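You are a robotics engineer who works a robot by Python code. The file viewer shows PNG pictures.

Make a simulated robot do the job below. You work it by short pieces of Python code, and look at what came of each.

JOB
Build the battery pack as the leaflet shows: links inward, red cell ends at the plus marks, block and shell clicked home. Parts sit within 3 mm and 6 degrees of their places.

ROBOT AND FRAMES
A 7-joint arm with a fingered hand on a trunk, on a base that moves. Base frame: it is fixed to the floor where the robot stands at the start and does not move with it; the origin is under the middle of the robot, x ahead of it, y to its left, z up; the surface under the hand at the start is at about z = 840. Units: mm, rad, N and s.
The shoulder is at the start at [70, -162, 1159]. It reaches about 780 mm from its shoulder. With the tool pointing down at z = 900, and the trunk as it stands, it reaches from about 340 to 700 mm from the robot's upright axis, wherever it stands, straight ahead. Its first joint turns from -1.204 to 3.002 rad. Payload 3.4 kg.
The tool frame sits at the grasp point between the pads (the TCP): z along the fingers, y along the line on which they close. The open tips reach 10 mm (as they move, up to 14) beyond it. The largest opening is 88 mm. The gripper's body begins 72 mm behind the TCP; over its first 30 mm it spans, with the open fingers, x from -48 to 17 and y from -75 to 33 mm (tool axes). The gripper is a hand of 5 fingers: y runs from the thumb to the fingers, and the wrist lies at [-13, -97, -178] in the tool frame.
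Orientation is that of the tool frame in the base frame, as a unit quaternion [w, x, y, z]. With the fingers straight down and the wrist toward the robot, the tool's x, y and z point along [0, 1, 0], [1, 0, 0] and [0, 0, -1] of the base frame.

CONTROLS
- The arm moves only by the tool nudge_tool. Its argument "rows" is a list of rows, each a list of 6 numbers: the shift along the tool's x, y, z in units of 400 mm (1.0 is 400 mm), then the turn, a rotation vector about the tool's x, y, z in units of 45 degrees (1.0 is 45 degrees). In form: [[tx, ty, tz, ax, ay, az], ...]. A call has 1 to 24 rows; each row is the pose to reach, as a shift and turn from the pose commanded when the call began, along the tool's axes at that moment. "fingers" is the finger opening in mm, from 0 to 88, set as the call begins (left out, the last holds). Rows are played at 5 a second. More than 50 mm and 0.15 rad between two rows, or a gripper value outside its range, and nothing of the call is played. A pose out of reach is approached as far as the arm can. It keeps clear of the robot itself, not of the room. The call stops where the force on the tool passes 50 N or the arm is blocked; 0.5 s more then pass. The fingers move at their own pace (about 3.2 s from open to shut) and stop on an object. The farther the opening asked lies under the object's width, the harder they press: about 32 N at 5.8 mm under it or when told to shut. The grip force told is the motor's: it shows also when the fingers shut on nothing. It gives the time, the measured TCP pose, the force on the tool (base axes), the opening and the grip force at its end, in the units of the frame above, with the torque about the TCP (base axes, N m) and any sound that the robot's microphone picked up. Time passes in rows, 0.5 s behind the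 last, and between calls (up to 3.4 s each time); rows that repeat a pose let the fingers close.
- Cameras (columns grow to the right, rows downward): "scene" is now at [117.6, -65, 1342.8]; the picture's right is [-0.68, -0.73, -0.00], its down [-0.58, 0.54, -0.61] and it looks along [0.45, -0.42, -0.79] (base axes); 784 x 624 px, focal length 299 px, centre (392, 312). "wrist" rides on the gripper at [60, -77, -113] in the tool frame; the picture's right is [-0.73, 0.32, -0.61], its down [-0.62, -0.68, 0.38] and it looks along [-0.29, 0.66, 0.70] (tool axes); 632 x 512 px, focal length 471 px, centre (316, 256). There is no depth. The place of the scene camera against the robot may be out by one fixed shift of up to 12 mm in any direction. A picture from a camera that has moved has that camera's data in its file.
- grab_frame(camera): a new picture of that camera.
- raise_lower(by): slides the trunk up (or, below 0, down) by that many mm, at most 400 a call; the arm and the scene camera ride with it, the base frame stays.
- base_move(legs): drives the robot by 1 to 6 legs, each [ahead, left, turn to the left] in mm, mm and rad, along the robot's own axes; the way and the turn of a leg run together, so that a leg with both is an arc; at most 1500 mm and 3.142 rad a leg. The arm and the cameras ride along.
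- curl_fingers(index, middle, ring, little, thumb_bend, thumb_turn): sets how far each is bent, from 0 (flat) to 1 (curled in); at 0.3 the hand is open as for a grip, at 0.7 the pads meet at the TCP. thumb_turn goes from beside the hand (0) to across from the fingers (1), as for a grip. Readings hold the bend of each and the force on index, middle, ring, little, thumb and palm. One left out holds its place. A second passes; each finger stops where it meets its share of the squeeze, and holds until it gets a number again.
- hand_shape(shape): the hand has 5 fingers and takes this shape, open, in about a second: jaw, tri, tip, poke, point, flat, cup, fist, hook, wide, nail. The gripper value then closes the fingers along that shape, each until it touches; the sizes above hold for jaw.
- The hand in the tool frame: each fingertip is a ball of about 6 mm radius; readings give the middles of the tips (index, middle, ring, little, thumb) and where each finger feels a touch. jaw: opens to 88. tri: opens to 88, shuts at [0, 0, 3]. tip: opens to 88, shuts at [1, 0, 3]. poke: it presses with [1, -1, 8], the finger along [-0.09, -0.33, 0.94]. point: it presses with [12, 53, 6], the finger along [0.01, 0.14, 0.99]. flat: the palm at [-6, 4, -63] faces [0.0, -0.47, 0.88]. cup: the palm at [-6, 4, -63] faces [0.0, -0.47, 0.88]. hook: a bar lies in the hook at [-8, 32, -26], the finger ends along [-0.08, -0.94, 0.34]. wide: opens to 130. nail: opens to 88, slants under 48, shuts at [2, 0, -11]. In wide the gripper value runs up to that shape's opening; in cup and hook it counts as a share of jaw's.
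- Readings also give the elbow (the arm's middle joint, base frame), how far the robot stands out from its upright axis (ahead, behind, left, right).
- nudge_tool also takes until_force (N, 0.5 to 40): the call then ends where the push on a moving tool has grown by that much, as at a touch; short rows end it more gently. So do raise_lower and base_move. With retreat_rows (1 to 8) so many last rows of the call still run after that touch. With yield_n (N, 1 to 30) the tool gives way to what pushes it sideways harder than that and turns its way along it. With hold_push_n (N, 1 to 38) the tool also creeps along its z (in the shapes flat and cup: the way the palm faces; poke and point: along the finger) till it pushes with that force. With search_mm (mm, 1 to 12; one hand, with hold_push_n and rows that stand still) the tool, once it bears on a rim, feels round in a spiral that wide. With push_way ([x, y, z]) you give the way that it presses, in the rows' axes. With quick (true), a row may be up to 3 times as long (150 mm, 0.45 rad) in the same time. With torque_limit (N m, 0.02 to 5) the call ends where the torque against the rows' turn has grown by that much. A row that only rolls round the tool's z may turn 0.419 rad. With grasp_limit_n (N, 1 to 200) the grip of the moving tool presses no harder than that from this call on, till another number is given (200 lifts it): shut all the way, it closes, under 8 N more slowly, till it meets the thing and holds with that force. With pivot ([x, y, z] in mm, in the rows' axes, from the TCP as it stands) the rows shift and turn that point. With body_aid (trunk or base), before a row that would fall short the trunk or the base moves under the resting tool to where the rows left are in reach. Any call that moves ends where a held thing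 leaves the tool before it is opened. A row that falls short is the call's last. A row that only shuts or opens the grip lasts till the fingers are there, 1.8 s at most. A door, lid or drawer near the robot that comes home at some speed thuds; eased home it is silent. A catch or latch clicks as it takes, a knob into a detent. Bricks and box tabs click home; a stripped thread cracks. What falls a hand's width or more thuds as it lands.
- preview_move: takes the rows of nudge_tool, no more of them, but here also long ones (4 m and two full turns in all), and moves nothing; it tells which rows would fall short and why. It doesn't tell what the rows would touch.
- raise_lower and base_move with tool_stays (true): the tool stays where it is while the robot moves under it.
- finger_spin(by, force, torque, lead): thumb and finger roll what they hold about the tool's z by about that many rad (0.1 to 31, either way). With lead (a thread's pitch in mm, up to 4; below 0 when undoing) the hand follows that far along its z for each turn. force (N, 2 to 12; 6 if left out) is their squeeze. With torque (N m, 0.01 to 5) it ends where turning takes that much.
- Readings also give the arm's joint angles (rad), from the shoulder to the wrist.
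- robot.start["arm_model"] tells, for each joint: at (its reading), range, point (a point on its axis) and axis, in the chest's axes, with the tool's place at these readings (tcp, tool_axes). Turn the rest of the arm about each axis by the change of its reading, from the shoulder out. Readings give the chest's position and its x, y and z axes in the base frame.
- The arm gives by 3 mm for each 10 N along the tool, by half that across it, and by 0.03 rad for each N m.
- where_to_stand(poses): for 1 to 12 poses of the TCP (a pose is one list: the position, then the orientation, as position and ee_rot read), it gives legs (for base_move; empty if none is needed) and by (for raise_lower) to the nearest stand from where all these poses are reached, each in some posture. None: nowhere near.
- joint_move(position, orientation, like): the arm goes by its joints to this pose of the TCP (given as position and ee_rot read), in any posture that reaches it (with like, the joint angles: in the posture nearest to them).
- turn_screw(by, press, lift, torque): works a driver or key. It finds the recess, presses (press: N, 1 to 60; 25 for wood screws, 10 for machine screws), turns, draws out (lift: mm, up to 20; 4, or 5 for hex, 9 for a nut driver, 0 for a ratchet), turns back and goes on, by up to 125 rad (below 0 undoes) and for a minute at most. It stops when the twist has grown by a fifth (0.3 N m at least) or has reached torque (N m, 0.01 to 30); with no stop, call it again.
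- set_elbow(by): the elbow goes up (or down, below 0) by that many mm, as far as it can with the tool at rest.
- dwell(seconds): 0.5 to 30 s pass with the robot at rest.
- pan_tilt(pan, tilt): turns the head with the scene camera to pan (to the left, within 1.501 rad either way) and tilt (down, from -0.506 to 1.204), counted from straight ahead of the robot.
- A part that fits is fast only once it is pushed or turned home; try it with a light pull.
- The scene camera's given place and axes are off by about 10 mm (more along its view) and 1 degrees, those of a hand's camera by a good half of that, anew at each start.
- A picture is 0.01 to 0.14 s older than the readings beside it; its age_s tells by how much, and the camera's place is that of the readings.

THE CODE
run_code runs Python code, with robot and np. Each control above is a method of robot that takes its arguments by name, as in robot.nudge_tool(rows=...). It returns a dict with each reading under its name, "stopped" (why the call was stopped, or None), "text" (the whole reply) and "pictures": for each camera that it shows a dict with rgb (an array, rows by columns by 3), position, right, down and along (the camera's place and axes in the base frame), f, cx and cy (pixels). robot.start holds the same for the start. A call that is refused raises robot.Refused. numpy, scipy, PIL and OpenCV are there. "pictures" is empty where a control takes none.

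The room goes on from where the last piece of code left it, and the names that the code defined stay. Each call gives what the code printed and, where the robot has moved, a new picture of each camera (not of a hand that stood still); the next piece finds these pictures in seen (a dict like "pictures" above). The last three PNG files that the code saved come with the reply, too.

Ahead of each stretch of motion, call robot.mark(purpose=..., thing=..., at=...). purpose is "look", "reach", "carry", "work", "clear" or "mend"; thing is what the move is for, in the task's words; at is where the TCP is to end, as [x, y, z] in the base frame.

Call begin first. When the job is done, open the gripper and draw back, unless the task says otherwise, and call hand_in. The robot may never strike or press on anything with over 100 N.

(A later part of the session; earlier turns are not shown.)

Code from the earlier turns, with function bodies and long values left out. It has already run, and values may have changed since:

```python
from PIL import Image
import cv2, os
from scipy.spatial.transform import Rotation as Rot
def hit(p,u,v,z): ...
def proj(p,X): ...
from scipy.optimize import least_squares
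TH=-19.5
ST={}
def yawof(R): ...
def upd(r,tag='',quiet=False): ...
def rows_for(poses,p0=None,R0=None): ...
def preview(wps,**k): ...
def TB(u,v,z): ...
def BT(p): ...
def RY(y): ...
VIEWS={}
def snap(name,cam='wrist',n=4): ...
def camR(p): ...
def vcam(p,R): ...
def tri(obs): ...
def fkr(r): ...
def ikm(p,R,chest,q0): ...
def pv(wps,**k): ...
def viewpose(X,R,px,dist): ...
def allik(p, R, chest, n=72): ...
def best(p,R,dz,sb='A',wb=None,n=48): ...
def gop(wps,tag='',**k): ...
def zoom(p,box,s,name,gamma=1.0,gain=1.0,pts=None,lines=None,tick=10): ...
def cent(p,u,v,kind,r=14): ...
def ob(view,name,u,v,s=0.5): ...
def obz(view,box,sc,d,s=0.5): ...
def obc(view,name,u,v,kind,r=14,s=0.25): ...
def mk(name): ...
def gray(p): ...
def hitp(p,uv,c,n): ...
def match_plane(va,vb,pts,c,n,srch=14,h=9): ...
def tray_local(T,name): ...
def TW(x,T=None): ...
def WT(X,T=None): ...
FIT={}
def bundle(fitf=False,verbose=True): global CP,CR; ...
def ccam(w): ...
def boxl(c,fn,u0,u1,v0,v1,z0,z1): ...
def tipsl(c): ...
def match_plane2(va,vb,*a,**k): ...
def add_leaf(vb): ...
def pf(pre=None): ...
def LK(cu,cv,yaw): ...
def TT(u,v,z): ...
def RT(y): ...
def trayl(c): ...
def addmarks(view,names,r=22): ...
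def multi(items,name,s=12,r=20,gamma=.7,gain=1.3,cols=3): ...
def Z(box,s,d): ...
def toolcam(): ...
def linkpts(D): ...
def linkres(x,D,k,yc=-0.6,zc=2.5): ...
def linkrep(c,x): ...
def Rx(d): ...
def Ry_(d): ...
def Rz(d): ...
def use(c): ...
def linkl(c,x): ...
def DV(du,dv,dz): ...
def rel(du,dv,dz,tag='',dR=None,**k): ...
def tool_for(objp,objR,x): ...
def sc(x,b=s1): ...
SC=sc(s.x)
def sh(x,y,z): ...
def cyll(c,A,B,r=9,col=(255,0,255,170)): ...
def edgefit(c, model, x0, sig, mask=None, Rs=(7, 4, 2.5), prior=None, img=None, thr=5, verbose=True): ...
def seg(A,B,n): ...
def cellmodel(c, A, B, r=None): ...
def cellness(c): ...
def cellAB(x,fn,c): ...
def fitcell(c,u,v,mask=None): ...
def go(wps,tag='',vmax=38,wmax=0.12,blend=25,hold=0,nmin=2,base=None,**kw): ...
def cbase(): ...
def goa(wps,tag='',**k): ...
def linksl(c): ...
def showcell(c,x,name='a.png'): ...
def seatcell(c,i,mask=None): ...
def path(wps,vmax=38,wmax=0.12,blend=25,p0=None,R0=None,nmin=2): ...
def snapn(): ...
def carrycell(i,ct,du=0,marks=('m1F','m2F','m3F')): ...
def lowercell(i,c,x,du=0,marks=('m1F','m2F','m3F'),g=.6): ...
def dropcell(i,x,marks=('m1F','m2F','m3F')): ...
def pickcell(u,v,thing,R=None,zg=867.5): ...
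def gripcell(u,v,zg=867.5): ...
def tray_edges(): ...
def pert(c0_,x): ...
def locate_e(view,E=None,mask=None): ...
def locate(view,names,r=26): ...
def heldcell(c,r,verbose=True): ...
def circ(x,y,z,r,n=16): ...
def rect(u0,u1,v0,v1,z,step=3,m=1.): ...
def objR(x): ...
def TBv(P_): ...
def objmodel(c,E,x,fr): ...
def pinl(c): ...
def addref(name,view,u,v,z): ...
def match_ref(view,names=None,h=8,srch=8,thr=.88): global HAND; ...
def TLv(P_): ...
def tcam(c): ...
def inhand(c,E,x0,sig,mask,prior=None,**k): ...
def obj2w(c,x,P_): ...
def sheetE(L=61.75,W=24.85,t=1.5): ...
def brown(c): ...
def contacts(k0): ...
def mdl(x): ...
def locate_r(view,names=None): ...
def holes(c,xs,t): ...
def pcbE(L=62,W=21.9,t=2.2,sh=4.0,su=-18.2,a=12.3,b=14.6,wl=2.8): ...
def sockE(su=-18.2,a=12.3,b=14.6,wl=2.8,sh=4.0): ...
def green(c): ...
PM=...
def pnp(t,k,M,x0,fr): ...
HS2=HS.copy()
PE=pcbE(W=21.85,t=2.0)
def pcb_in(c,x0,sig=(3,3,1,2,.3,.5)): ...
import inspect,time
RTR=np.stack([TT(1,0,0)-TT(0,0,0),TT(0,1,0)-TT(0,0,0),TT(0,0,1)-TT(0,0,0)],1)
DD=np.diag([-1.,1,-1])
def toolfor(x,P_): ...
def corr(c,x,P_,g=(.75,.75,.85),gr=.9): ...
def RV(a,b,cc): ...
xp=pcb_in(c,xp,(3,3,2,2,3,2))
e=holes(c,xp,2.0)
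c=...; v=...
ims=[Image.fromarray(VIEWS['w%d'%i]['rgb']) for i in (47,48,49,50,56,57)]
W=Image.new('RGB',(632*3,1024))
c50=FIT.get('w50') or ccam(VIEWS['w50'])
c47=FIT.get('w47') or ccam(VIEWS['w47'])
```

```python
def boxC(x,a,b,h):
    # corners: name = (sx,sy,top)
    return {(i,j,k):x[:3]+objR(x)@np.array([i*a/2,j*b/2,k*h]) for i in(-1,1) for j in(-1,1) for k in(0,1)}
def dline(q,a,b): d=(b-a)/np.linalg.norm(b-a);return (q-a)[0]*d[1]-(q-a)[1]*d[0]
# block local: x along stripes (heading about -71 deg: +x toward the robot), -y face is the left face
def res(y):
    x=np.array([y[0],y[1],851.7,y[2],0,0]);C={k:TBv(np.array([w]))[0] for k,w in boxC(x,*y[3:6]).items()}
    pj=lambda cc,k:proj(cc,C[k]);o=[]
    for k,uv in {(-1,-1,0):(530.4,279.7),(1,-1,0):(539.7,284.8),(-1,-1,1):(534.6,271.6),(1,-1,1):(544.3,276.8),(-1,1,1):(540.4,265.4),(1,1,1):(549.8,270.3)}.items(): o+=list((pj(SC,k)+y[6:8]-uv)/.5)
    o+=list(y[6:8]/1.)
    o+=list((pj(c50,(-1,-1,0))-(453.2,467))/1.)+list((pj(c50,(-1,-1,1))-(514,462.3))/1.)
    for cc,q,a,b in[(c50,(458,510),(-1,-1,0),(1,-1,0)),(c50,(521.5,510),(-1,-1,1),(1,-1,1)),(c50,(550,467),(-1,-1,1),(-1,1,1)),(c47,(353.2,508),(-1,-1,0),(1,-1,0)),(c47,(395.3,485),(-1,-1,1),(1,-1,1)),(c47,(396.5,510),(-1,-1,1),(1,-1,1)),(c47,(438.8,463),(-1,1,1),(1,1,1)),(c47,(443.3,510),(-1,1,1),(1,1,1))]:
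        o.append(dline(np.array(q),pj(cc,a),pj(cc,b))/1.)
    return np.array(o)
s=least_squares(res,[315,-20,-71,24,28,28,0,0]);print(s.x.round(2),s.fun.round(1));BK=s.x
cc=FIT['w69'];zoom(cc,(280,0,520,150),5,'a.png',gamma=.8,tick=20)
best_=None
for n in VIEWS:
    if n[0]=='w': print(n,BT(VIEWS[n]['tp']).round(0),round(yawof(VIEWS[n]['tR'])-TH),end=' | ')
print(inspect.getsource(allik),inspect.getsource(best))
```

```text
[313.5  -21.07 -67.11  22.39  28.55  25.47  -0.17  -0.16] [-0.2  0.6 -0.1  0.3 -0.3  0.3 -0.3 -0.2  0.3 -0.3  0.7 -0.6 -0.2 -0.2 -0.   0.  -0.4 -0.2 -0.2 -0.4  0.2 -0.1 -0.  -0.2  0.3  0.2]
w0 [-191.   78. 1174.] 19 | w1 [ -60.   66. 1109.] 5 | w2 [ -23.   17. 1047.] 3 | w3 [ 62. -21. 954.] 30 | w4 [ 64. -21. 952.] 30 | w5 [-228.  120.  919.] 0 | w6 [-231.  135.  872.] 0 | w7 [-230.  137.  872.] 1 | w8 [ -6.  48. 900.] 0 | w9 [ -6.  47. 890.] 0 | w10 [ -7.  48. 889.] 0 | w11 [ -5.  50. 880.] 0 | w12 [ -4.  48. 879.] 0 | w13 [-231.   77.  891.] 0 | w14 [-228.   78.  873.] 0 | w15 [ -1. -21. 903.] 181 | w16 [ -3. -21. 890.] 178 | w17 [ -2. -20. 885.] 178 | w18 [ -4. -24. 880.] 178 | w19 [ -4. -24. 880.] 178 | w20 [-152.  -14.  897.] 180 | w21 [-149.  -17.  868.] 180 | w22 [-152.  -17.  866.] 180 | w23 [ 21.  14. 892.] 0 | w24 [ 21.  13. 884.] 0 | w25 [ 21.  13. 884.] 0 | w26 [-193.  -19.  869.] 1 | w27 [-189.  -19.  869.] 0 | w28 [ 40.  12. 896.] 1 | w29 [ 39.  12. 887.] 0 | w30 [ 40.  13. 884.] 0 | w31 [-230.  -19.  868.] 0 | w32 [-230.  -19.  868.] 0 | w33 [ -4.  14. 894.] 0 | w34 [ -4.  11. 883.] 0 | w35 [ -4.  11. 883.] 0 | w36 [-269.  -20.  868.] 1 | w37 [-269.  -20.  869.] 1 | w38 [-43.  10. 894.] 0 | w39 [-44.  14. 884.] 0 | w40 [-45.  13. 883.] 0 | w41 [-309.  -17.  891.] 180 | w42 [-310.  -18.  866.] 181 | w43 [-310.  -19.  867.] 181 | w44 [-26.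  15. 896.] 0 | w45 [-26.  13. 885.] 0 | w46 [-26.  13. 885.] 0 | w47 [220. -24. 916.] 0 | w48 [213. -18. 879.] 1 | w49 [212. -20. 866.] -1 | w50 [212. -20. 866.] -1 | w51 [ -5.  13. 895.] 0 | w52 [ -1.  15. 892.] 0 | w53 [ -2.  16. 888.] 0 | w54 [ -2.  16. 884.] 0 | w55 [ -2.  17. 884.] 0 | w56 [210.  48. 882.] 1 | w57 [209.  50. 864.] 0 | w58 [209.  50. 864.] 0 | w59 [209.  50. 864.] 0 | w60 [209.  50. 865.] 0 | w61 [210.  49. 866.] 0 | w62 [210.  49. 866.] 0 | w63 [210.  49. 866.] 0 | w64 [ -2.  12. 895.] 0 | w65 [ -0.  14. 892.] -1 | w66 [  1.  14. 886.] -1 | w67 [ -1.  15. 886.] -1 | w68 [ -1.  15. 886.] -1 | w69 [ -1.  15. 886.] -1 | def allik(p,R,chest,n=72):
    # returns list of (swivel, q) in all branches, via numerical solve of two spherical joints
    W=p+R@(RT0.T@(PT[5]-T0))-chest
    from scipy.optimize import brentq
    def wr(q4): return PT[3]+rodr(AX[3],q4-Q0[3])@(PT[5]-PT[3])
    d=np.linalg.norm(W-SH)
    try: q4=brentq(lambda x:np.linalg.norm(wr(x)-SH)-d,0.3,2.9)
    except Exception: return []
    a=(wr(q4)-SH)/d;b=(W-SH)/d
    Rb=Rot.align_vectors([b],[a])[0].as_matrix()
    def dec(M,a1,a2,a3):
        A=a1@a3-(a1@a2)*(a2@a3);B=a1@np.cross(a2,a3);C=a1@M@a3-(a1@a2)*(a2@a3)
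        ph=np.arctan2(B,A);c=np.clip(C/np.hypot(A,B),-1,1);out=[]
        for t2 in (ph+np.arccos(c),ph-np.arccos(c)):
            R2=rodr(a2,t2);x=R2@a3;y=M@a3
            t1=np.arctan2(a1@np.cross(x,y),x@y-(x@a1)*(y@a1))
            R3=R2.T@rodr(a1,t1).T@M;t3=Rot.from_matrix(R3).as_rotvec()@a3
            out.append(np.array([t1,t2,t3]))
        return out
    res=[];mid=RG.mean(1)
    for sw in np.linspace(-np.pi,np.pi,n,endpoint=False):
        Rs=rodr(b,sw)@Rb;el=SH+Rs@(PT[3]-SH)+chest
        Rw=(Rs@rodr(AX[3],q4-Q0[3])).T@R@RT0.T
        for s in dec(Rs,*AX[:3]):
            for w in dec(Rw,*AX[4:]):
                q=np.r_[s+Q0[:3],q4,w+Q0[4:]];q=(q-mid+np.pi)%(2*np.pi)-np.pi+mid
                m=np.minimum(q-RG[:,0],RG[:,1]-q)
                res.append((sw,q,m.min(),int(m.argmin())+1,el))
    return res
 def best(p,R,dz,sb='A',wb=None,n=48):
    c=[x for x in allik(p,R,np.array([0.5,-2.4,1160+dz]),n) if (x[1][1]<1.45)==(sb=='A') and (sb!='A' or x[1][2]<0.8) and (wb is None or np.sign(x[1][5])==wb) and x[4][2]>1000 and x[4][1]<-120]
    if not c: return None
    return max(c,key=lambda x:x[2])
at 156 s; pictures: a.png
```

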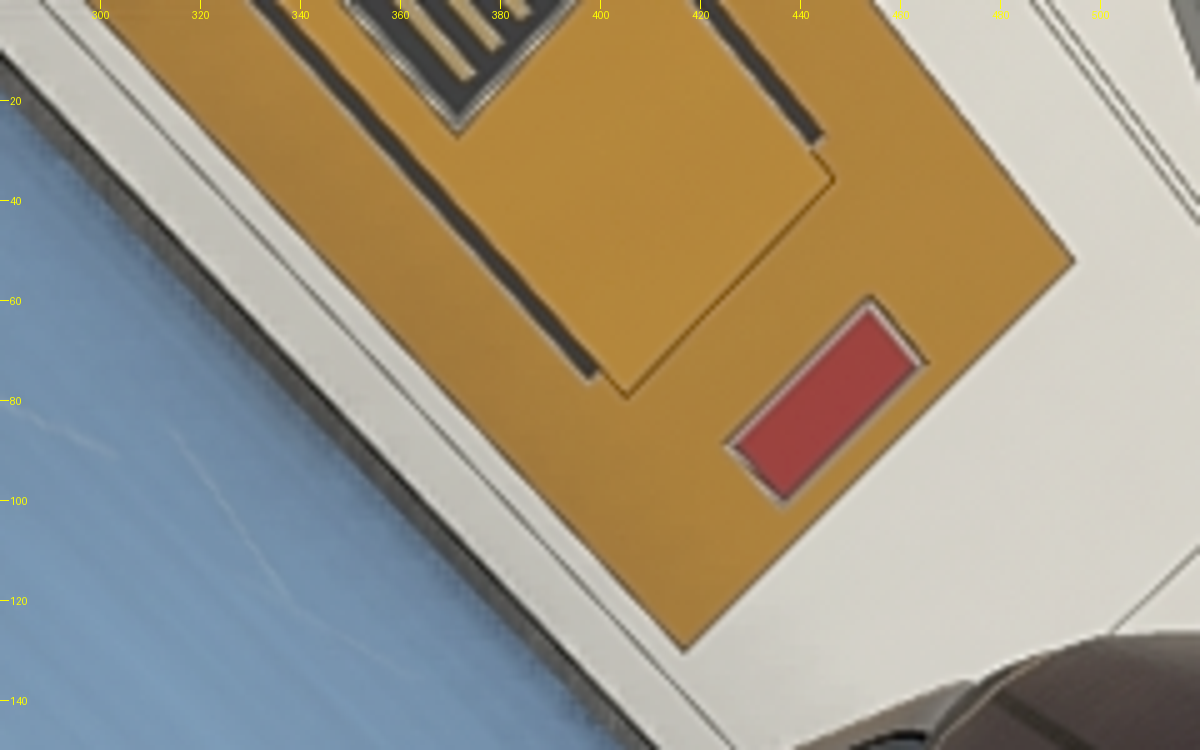

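```python
p=ST['p'].copy();R=ST['R'];RB=RY(-67.1)
tgt=TB(313.5,-21.1,891)
wps=[(p+[0,0,28],R,14),(TB(290,-18,918),RB,36),(tgt,RB,14)]
print(pv(wps,blend=18))
robot.mark(purpose='reach',thing='terminal block',at=TB(313.5,-21.1,870).round(1).tolist())
r=goa(wps,'to block',blend=18,fingers=48)
v=snapn();c=ccam(VIEWS[v]);print(v,BT(c['tp']))
def boxE(a,b,h,faces='all'):
    E=rect(-a/2,a/2,-b/2,b/2,h,1.5)+[seg((-a/2+1,-b/2,0),(a/2-1,-b/2,0),14),seg((-a/2,-b/2+1,0),(-a/2,b/2-1,0),14)]
    E=[seg(e[0],e[-1],14) for e in E]
    return E+[seg((i*a/2,j*b/2,1),(i*a/2,j*b/2,h-1),14) for i,j in((-1,-1),(1,-1),(-1,1))]
xk=np.array([313.5,-21.1,851.7,-67.1,0,0])
zoom(c,(0,0,632,512),2,'a.png',gamma=.7,tick=50,lines=objmodel(c,boxE(23,28.5,25.5),xk,TBv))
```

```text
every row is in reach
#79 to block t=159.8 p [253.0, -636.5, 890.0] yaw -67.1 zax [-0.002 -0.    -1.   ] F [0.3, -0.4, -0.5] M [0.01, 0.0, 0.0] w 47.0 gf 0.1 ff [0.0, 0.0, 0.1, 0.0, 0.0, 0.0] q [-0.424, 1.499, -0.463, 1.384, 0.696, -0.752, 2.046] chest 1311.9 STOP: None
    {"joints allow a turn about the tool's z of": [1.396, -0.524]}
w70 [314.38330538 -21.59565236 890.63671925]
at 160 s; pictures: scene, wrist, a.png
```

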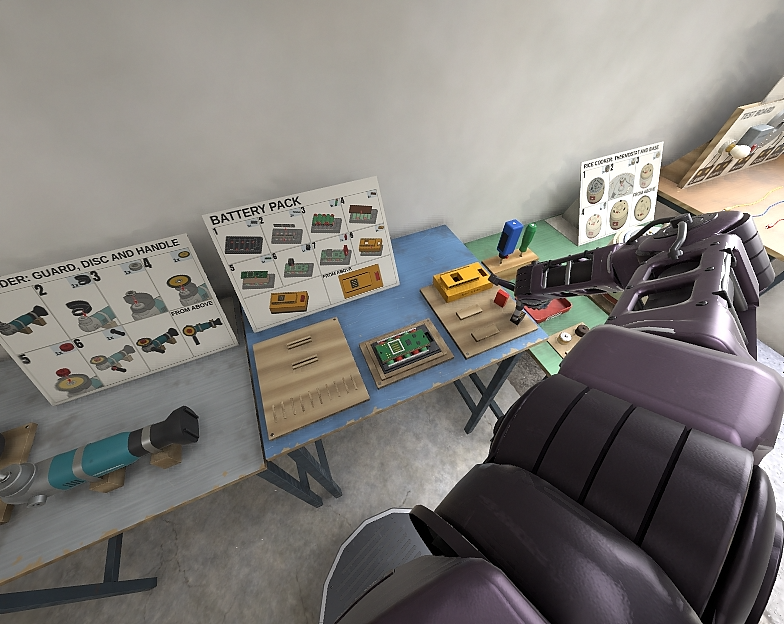

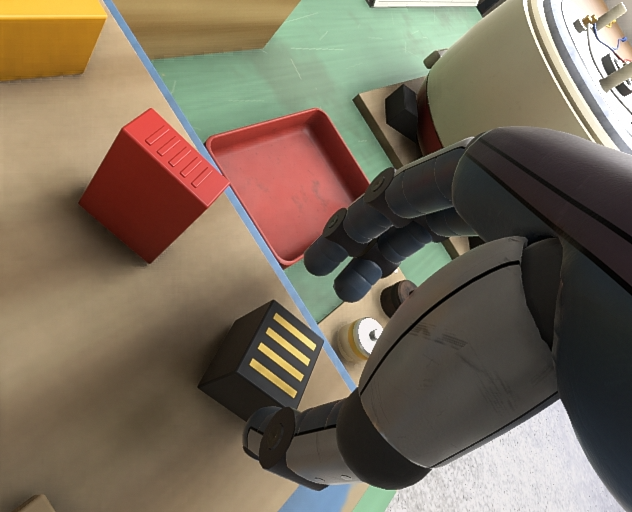

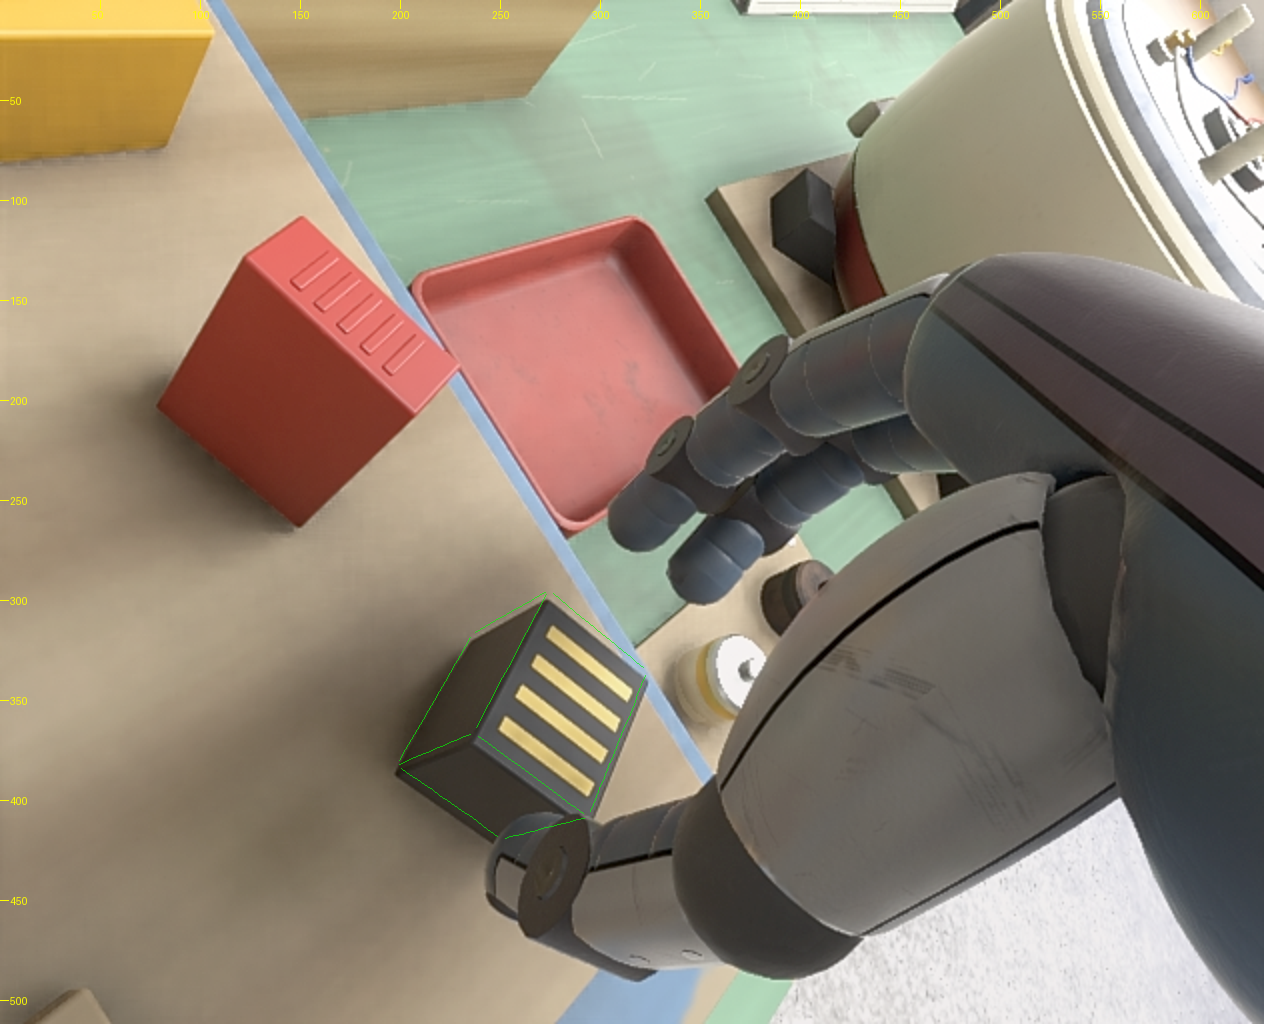

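```python
c70=c
def handmask(c):
    m=np.zeros((512,632),np.uint8)
    t=tcam(c)
    for tp in c['tips'][[0,1,4]]:
        q=proj(t,tp);cv2.circle(m,(int(q[0]),int(q[1])),int(8.5*t['f']/((tp-t['position'])@t['along'])),1,-1)
    q=proj(t,c['tips'][4]);cv2.line(m,(int(q[0]),int(q[1])),(360,440),1,80)
    cv2.fillPoly(m,[np.array([(330,410),(355,385),(390,305),(450,250),(520,230),(450,200),(460,130),(520,120),(632,150),(632,512),(330,512)])],1)
    return m
mk=handmask(c)
f=lambda y:objmodel(c,boxE(*y[3:6]),np.array([y[0],y[1],851.7,y[2],0,0]),TBv)
yk=edgefit(c,f,np.array([313.0,-22.1,-67.1,23,28.5,25.5]),np.array([2,2,3,1,1,1.]),mask=mk,thr=2,Rs=(5,3,2))
uvb={(-1,-1,0):(78.5,203),(1,-1,0):(149,264),(-1,-1,1):(122,129),(1,-1,1):(207.5,208),(-1,1,1):(151,107.5),(1,1,1):(231,183.5)}
s=least_squares(lambda y:np.concatenate([proj(c,TBv(np.array([boxC(np.array([y[0],y[1],851.7,y[2],0,0]),*y[3:6])[k]]))[0])-uv for k,uv in uvb.items()]),[308,45,-68,30,12,35]);print(s.x.round(2),abs(s.fun).max())
fb=lambda y:[e for i,e in enumerate(f(y)) if i not in(5,8)]
yb=edgefit(c,fb,s.x,np.array([2,2,3,1,1,1.]),thr=2,Rs=(3,2,2))
zoom(c,(60,90,360,440),3.5,'a.png',gamma=.6,tick=50,lines=f(yk)+fb(yb))
print(BT(hit(c,83,74,851.7)),BT(hit(c,2,80,851.7)))
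```

```text
edgefit [312.06 -22.31 -66.22  23.38  28.22  26.24] sd [0.09 0.04 0.16 0.09 0.1  0.14] n 95 inl 90
[305.08  42.62 -70.64  29.78  12.82  43.33] 0.9382139384557888
edgefit [304.87  42.47 -70.55  29.95  12.64  43.76] sd [0.06 0.04 0.18 0.05 0.08 0.08] n 97 inl 97
[322.21336813 100.73186888 851.7       ] [294.67958687 101.68229434 851.7       ]
at 160 s; pictures: a.png
```

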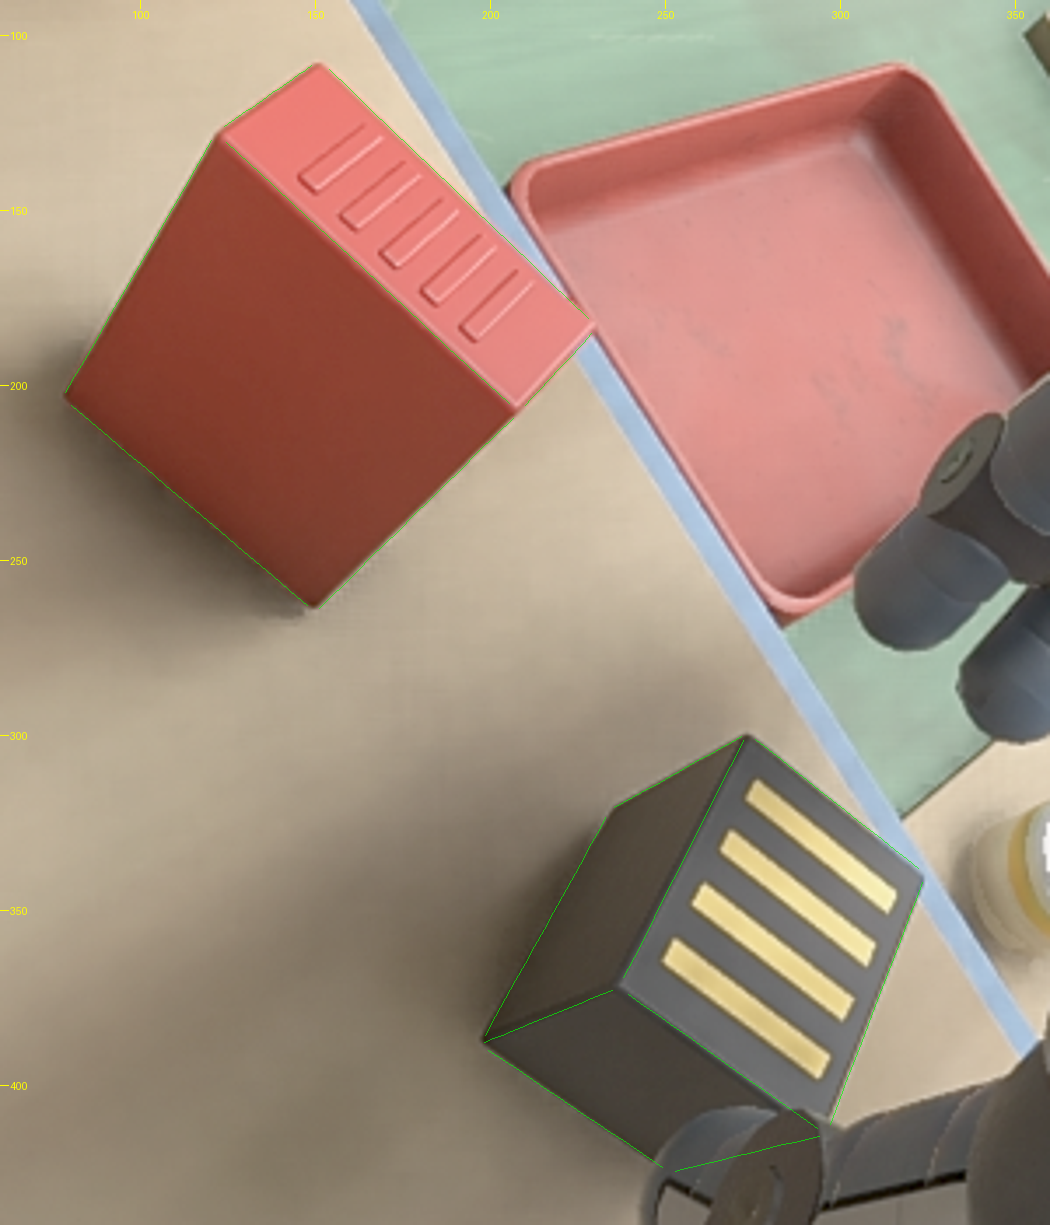

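```python
RB=RY(yk[2]);tgt=TB(yk[0],yk[1],871.3)
d=tgt-c['tp'];d[:2]*=.8
p=ST['p'].copy()
r=go([(p+[d[0],d[1],-7],RB,6),(p+d,RB,7)],'down',blend=4)
v=snapn();c=ccam(VIEWS[v]);print(v,BT(c['tp']))
def w2in(c,x,fr):
    # object pose given in frame fr -> in-hand parameters
    o=fr(np.array([x[:3]]))[0];A=np.stack([fr(np.array([x[:3]+objR(x)[:,k]]))[0]-o for k in range(3)],1)
    return np.r_[DD@c['tR'].T@(o-c['tp']),Rot.from_matrix(DD@c['tR'].T@A).as_euler('ZYX',degrees=True)]
KE=boxE(*yk[3:6])
x0=w2in(c,np.array([yk[0],yk[1],851.7,yk[2],0,0]),TBv);print(x0.round(2))
xk=inhand(c,KE,x0,(1.5,1.5,.7,1,.3,.3),handmask(c),thr=2)
zoom(c,(150,150,450,450),3.5,'a.png',gamma=.6,tick=50,lines=objmodel(tcam(c),KE,xk,TLv))
```

```text
#80 down t=161.2 p [254.8, -635.3, 872.8] yaw -66.3 zax [ 0.004 -0.004 -1.   ] F [-1.0, 0.3, -0.8] M [0.01, -0.04, 0.01] w 47.0 gf 0.0 ff [0.1, 0.0, 0.0, 0.1, 0.1, 0.1] q [-0.372, 1.412, -0.456, 1.332, 0.634, -0.761, 1.991] chest 1311.9 STOP: None
    {"joints allow a turn about the tool's z of": [1.222, -1.571]}
w71 [312.43370938 -20.75594003 872.31344269]
[  1.35  -1.03 -20.61  -0.04  -0.23  -0.18]
edgefit [  1.28  -0.72 -20.85  -1.54   0.17   0.1 ] sd [0.11 0.16 0.21 0.18 0.16 0.16] n 92 inl 86
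at 161 s; pictures: scene, wrist, a.png
```

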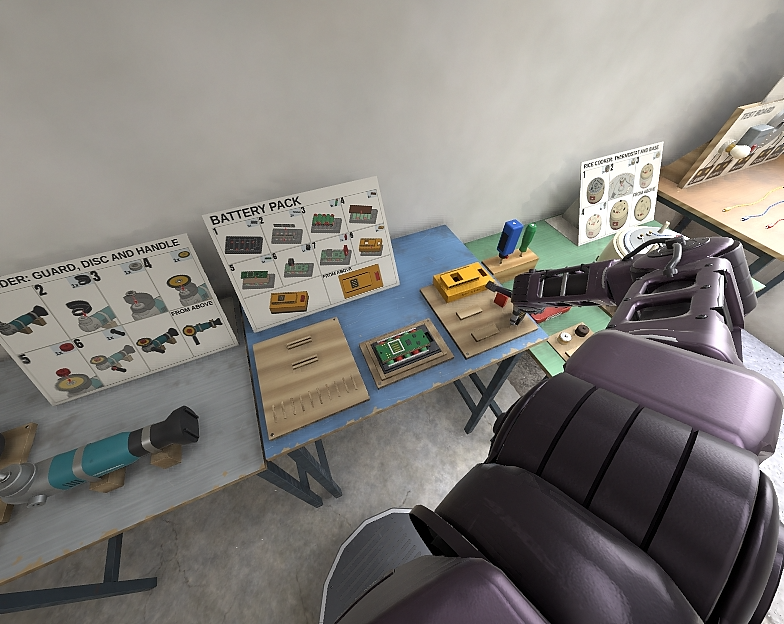

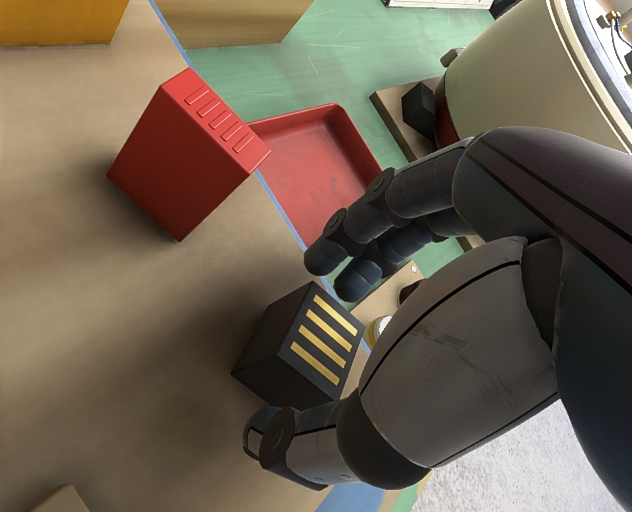

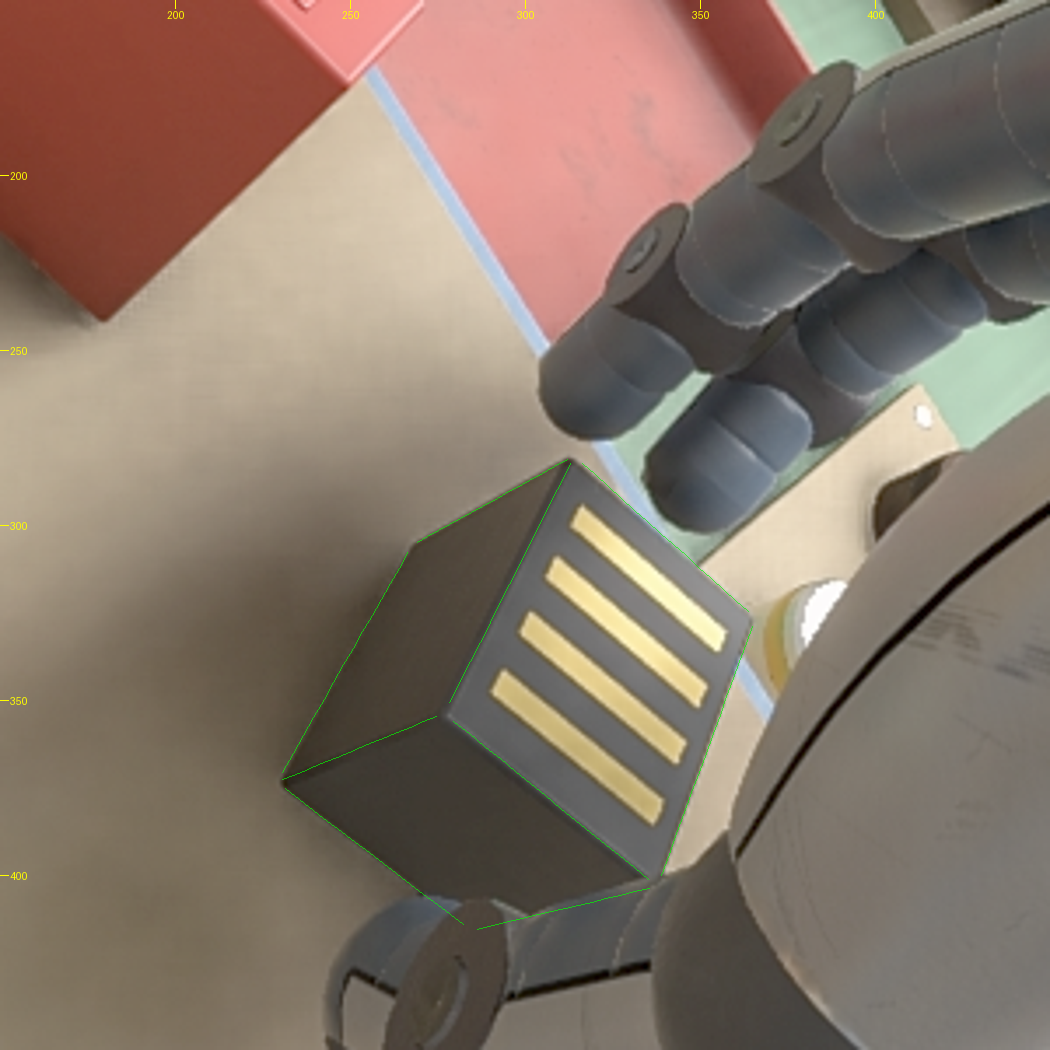

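```python
c71=c
d=ST['R']@DD@np.array([.8,-.4,-1.5])
r=go([(ST['p']+d,ST['R'])],'grip',nmin=1,hold=5,fingers=0,grasp_limit_n=22)
v=snapn();c=ccam(VIEWS[v]);print(v,BT(c['tp']),r['fingertips'])
xk=inhand(c,KE,np.array([0.2,0,-19.2,-.5,0,0]),(1.5,1.5,1,2,1,2),handmask(c),thr=2)
zoom(c,(150,150,450,450),3.5,'a.png',gamma=.6,tick=50,lines=objmodel(tcam(c),KE,xk,TLv))
```

```text
#81 grip t=162.9 p [253.5, -633.5, 872.0] yaw -66.3 zax [ 0.004 -0.004 -1.   ] F [0.2, -0.2, -0.2] M [0.03, 0.03, -0.02] w 21.6 gf 21.5 ff [10.2, 9.7, 0.0, 0.0, 20.1, 0.1] q [-0.38, 1.414, -0.456, 1.34, 0.627, -0.761, 2.005] chest 1311.9 STOP: None
    {'mean force': [-0.01, -0.2, 0.12], 'touch': [[7.1, 12.6, 2.9], [-8.1, 12.6, 2.3], None, None, [-0.1, -15.7, 1.8]], "joints allow a turn about the tool's z of": [1.222, -1.571]}
w72 [312.21743079 -22.003075   871.68667872] [[7.3, 16.3, 2.8], [-8.2, 16.8, 3.5], [-21.2, -6.3, -48.5], [-30.0, -6.0, -54.2], [-0.7, -19.5, 1.6]]
edgefit [  0.39  -1.25 -19.75  -1.07   0.06  -1.13] sd [0.12 0.22 0.28 0.22 0.21 0.43] n 57 inl 55
at 163 s; pictures: scene, wrist, a.png
```

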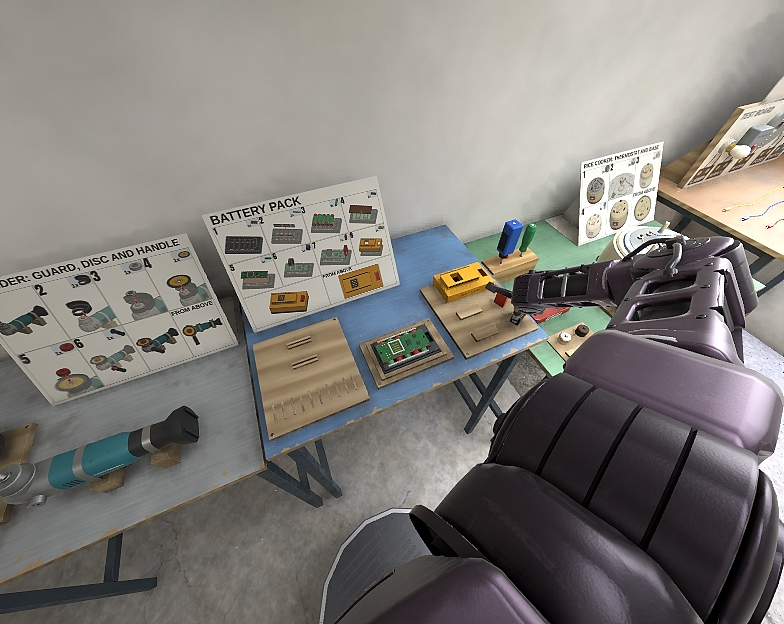

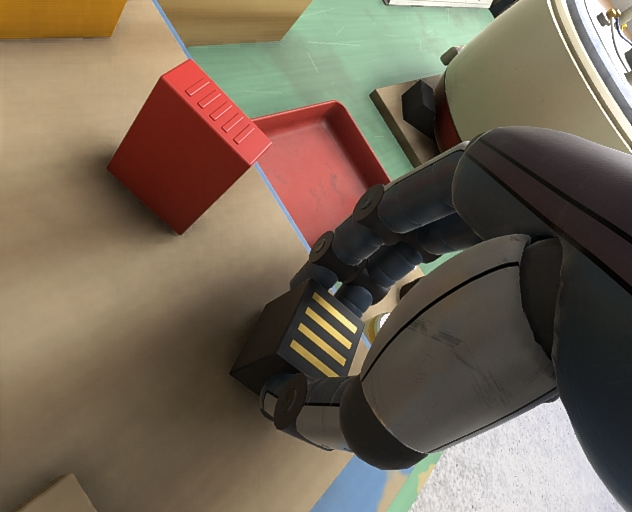

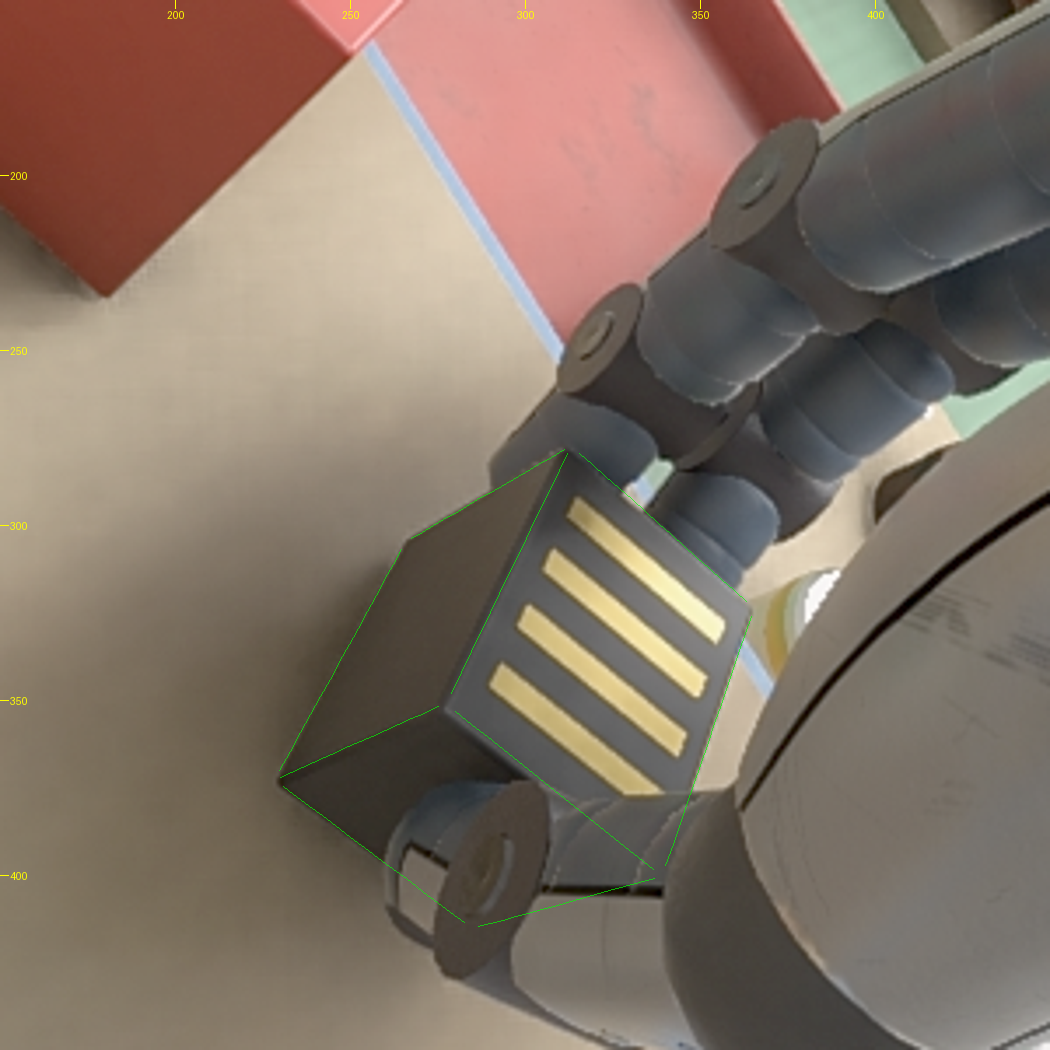

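```python
c69=FIT['w69']
xs_=edgefit(c69,lambda y:objmodel(c69,sockE(0,y[3],y[4],y[5],y[6]),np.array([y[0],y[1],24.0,y[2],0,0]),TW),np.array([-17.75,0,0,12.3,14.6,2.8,4.3]),np.array([1,1,1,.5,.5,.4,.7]),Rs=(3,2,2))
tgt,R1=toolfor(xk,(xs_[0],xs_[1],33.5));print(WT(tgt))
p=ST['p'].copy();R=ST['R']
robot.mark(purpose='carry',thing='terminal block',at=(tgt-[0,0,9]).round(1).tolist())
r=goa([(p+[0,0,20],R,12),(p+DV(-30,0,52),Rz(4)@R,24),(tgt+DV(10,0,17),R1,34),(tgt,R1,9)],'carry block',blend=14)
v=snapn();c=locate_r(v);xk=inhand(c,KE,xk,(1,1,.7,2,2,2),handmask(c),thr=2)
def cornersw(c,x,a,b): return WT(obj2w(c,x,[(-a/2,-b/2,0),(a/2,-b/2,0),(a/2,b/2,0),(-a/2,b/2,0)]))
q=cornersw(c,xk,*yk[3:5]);print(q.round(2),q.mean(0).round(2))
SK=sockE(0,*xs_[3:7]);xsk=np.array([xs_[0],xs_[1],24.0,xs_[2],0,0])
zoom(c,(150,200,400,450),4.2,'a.png',gamma=.6,tick=50,lines=objmodel(tcam(c),KE,xk,TLv)+[dict(c=(255,0,255,200),l=l) for l in objmodel(c,SK,xsk,TW)])
```

```text
edgefit [-17.34   0.12  -0.15  12.42  14.85   2.6    3.7 ] sd [0.03 0.04 0.1  0.03 0.03 0.03 0.06] n 140 inl 139
[-17.77190273   0.96721856  53.27179042]
#82 carry block t=166.9 p [395.9, -332.2, 908.9] yaw 1.7 zax [ 0.014 -0.005 -1.   ] F [-0.3, 0.7, -0.6] M [-0.01, -0.01, 0.02] w 21.0 gf 22.2 ff [10.8, 10.7, 0.0, 0.1, 21.5, 0.1] q [-0.056, 1.162, -0.517, 2.021, 0.276, -0.979, 1.243] chest 1310.9 STOP: None
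    {'touch': [[7.1, 13.2, 3.4], [-7.2, 12.2, 4.1], None, None, [0.1, -16.4, 2.6]], "joints allow a turn about the tool's z of": [0.349, -0.698]}
matched w73 ['Tchip', 'Tnest', 'Tfr1', 'Tfr2', 'Tlk1', 'Tlk2', 'Tlk3', 'Twall']
leaf w73 4
locate w73 [ 0.09  0.2   0.5   0.53 -1.25 -1.12] res 3.34 tcp [-17.63  -1.36  52.88]
edgefit [  0.13  -2.18 -19.7   -0.34  -0.07  -0.81] sd [0.13 0.19 0.3  0.25 0.22 0.39] n 52 inl 50
[[-28.91 -17.5   33.09]
 [ -5.53 -17.13  33.13]
 [ -5.99  11.08  33.19]
 [-29.36  10.71  33.16]] [-17.45  -3.21  33.14]
at 167 s; pictures: scene, wrist, a.png
```

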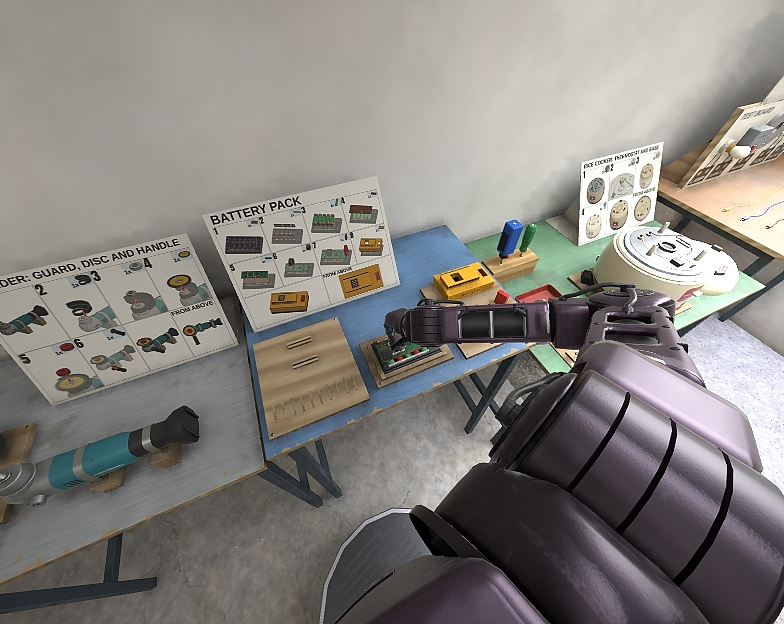

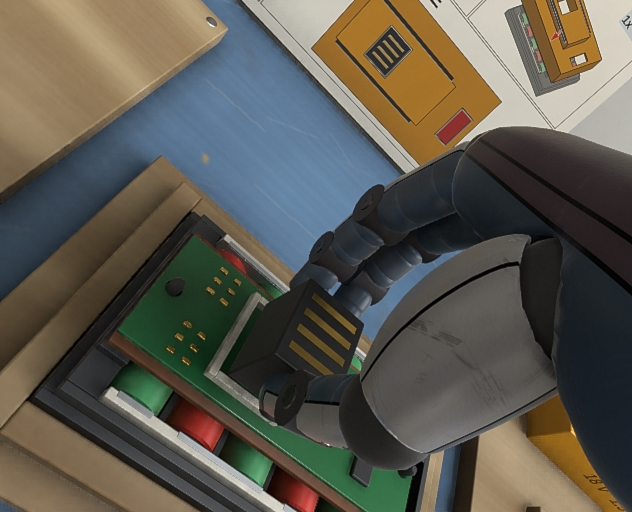

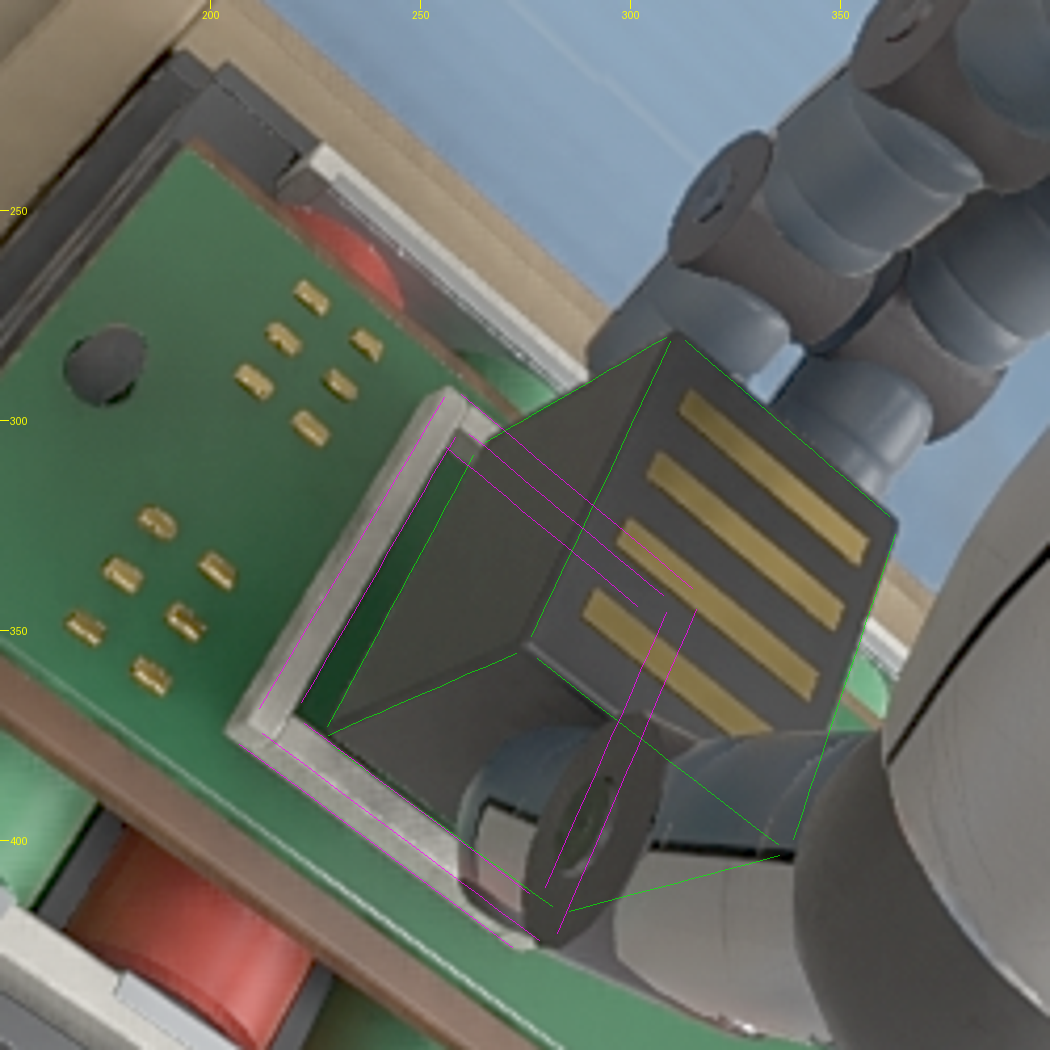

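```python
def stripes(l,w,pitch,h):
    E=[]
    for k in(-1.5,-.5,.5,1.5):
        E+=[seg((-l/2+.7,k*pitch+s_*w/2,h),(l/2-.7,k*pitch+s_*w/2,h),7) for s_ in(-1,1)]+[seg((s_*l/2,k*pitch-w*.2,h),(s_*l/2,k*pitch+w*.2,h),3) for s_ in(-1,1)]
    return E
f2=lambda y:objmodel(c70,boxE(*y[3:6])+stripes(y[6],y[7],y[8],y[5]+y[9]),np.array([y[0],y[1],851.7,y[2],0,0]),TBv)
yk2=edgefit(c70,f2,np.r_[yk,18,2.6,5.5,.3],np.array([2,2,3,1,1,1,2,.5,.5,.3]),mask=handmask(c70),thr=2,Rs=(3,2.5,2,1.5))
KE2=boxE(*yk2[3:6])+stripes(yk2[6],yk2[7],yk2[8],yk2[5]+yk2[9])
MK=np.zeros((512,632),np.uint8);cv2.fillPoly(MK,[np.array([(256,390),(268,374),(300,367),(315,373),(356,371),(362,360),(420,360),(420,470),(256,440)])],1)
def blk(c,x): return inhand(c,KE2,x,(1,1,.7,2,2,2),MK,thr=1.5,Rs=(3,2,1.5))
xk=blk(c,np.array([.3,-1.8,-19.7,-.7,0,-1.]))
pt,Rt=corr(c,xk,(xs_[0],xs_[1],29.0),g=(.7,.7,.9))
r=go([(pt,Rt)],'align',nmin=2)
v=snapn();c=locate_r(v);xk=blk(c,xk)
q=cornersw(c,xk,*yk2[3:5]);print(q.round(2),q.mean(0).round(2))
zoom(c,(150,200,400,450),4.2,'a.png',gamma=.6,tick=50,lines=objmodel(tcam(c),KE2,xk,TLv)+[dict(c=(255,0,255,200),l=l) for l in objmodel(c,SK,xsk,TW)])
```

```text
edgefit [312.01 -22.29 -66.74  23.35  28.24  26.27  18.33   2.51   6.01   0.36] sd [0.07 0.03 0.11 0.06 0.07 0.11 0.07 0.04 0.02 0.05] n 168 inl 165
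edgefit [ -0.17  -2.48 -19.01  -0.25  -0.16  -1.09] sd [0.06 0.11 0.12 0.09 0.09 0.12] n 163 inl 157
corr [ 0.35  2.52 -4.34] [ 0.14  0.16 -0.91]
#83 align t=167.6 p [398.0, -331.5, 904.7] yaw 0.8 zax [ 0.013 -0.005 -1.   ] F [1.0, -0.4, 0.2] M [0.0, -0.01, -0.01] w 21.0 gf 22.1 ff [10.8, 10.7, 0.1, 0.0, 21.5, 0.0] q [-0.049, 1.147, -0.518, 2.004, 0.272, -0.981, 1.241] chest 1310.9 STOP: None
    {'touch': [[6.8, 12.9, 2.4], [-7.4, 13.1, 2.9], None, None, [-0.2, -15.4, 2.3]], "joints allow a turn about the tool's z of": [0.524, -0.698]}
matched w74 ['Tchip', 'Tnest', 'Tfr1', 'Tfr2', 'Tlk1', 'Tlk2', 'Tlk3', 'Twall']
leaf w74 5
locate w74 [-0.83  0.02  0.54  0.48 -1.14  0.44] res 3.03 tcp [-17.58   0.63  48.9 ]
edgefit [ -0.25  -2.62 -18.88  -0.28  -0.17  -1.18] sd [0.06 0.1  0.12 0.09 0.09 0.11] n 160 inl 152
[[-29.45 -15.87  30.04]
 [ -6.1  -15.79  30.09]
 [ -6.19  12.45  29.94]
 [-29.54  12.38  29.89]] [-17.82  -1.71  29.99]
at 168 s; pictures: scene, wrist, a.png
```

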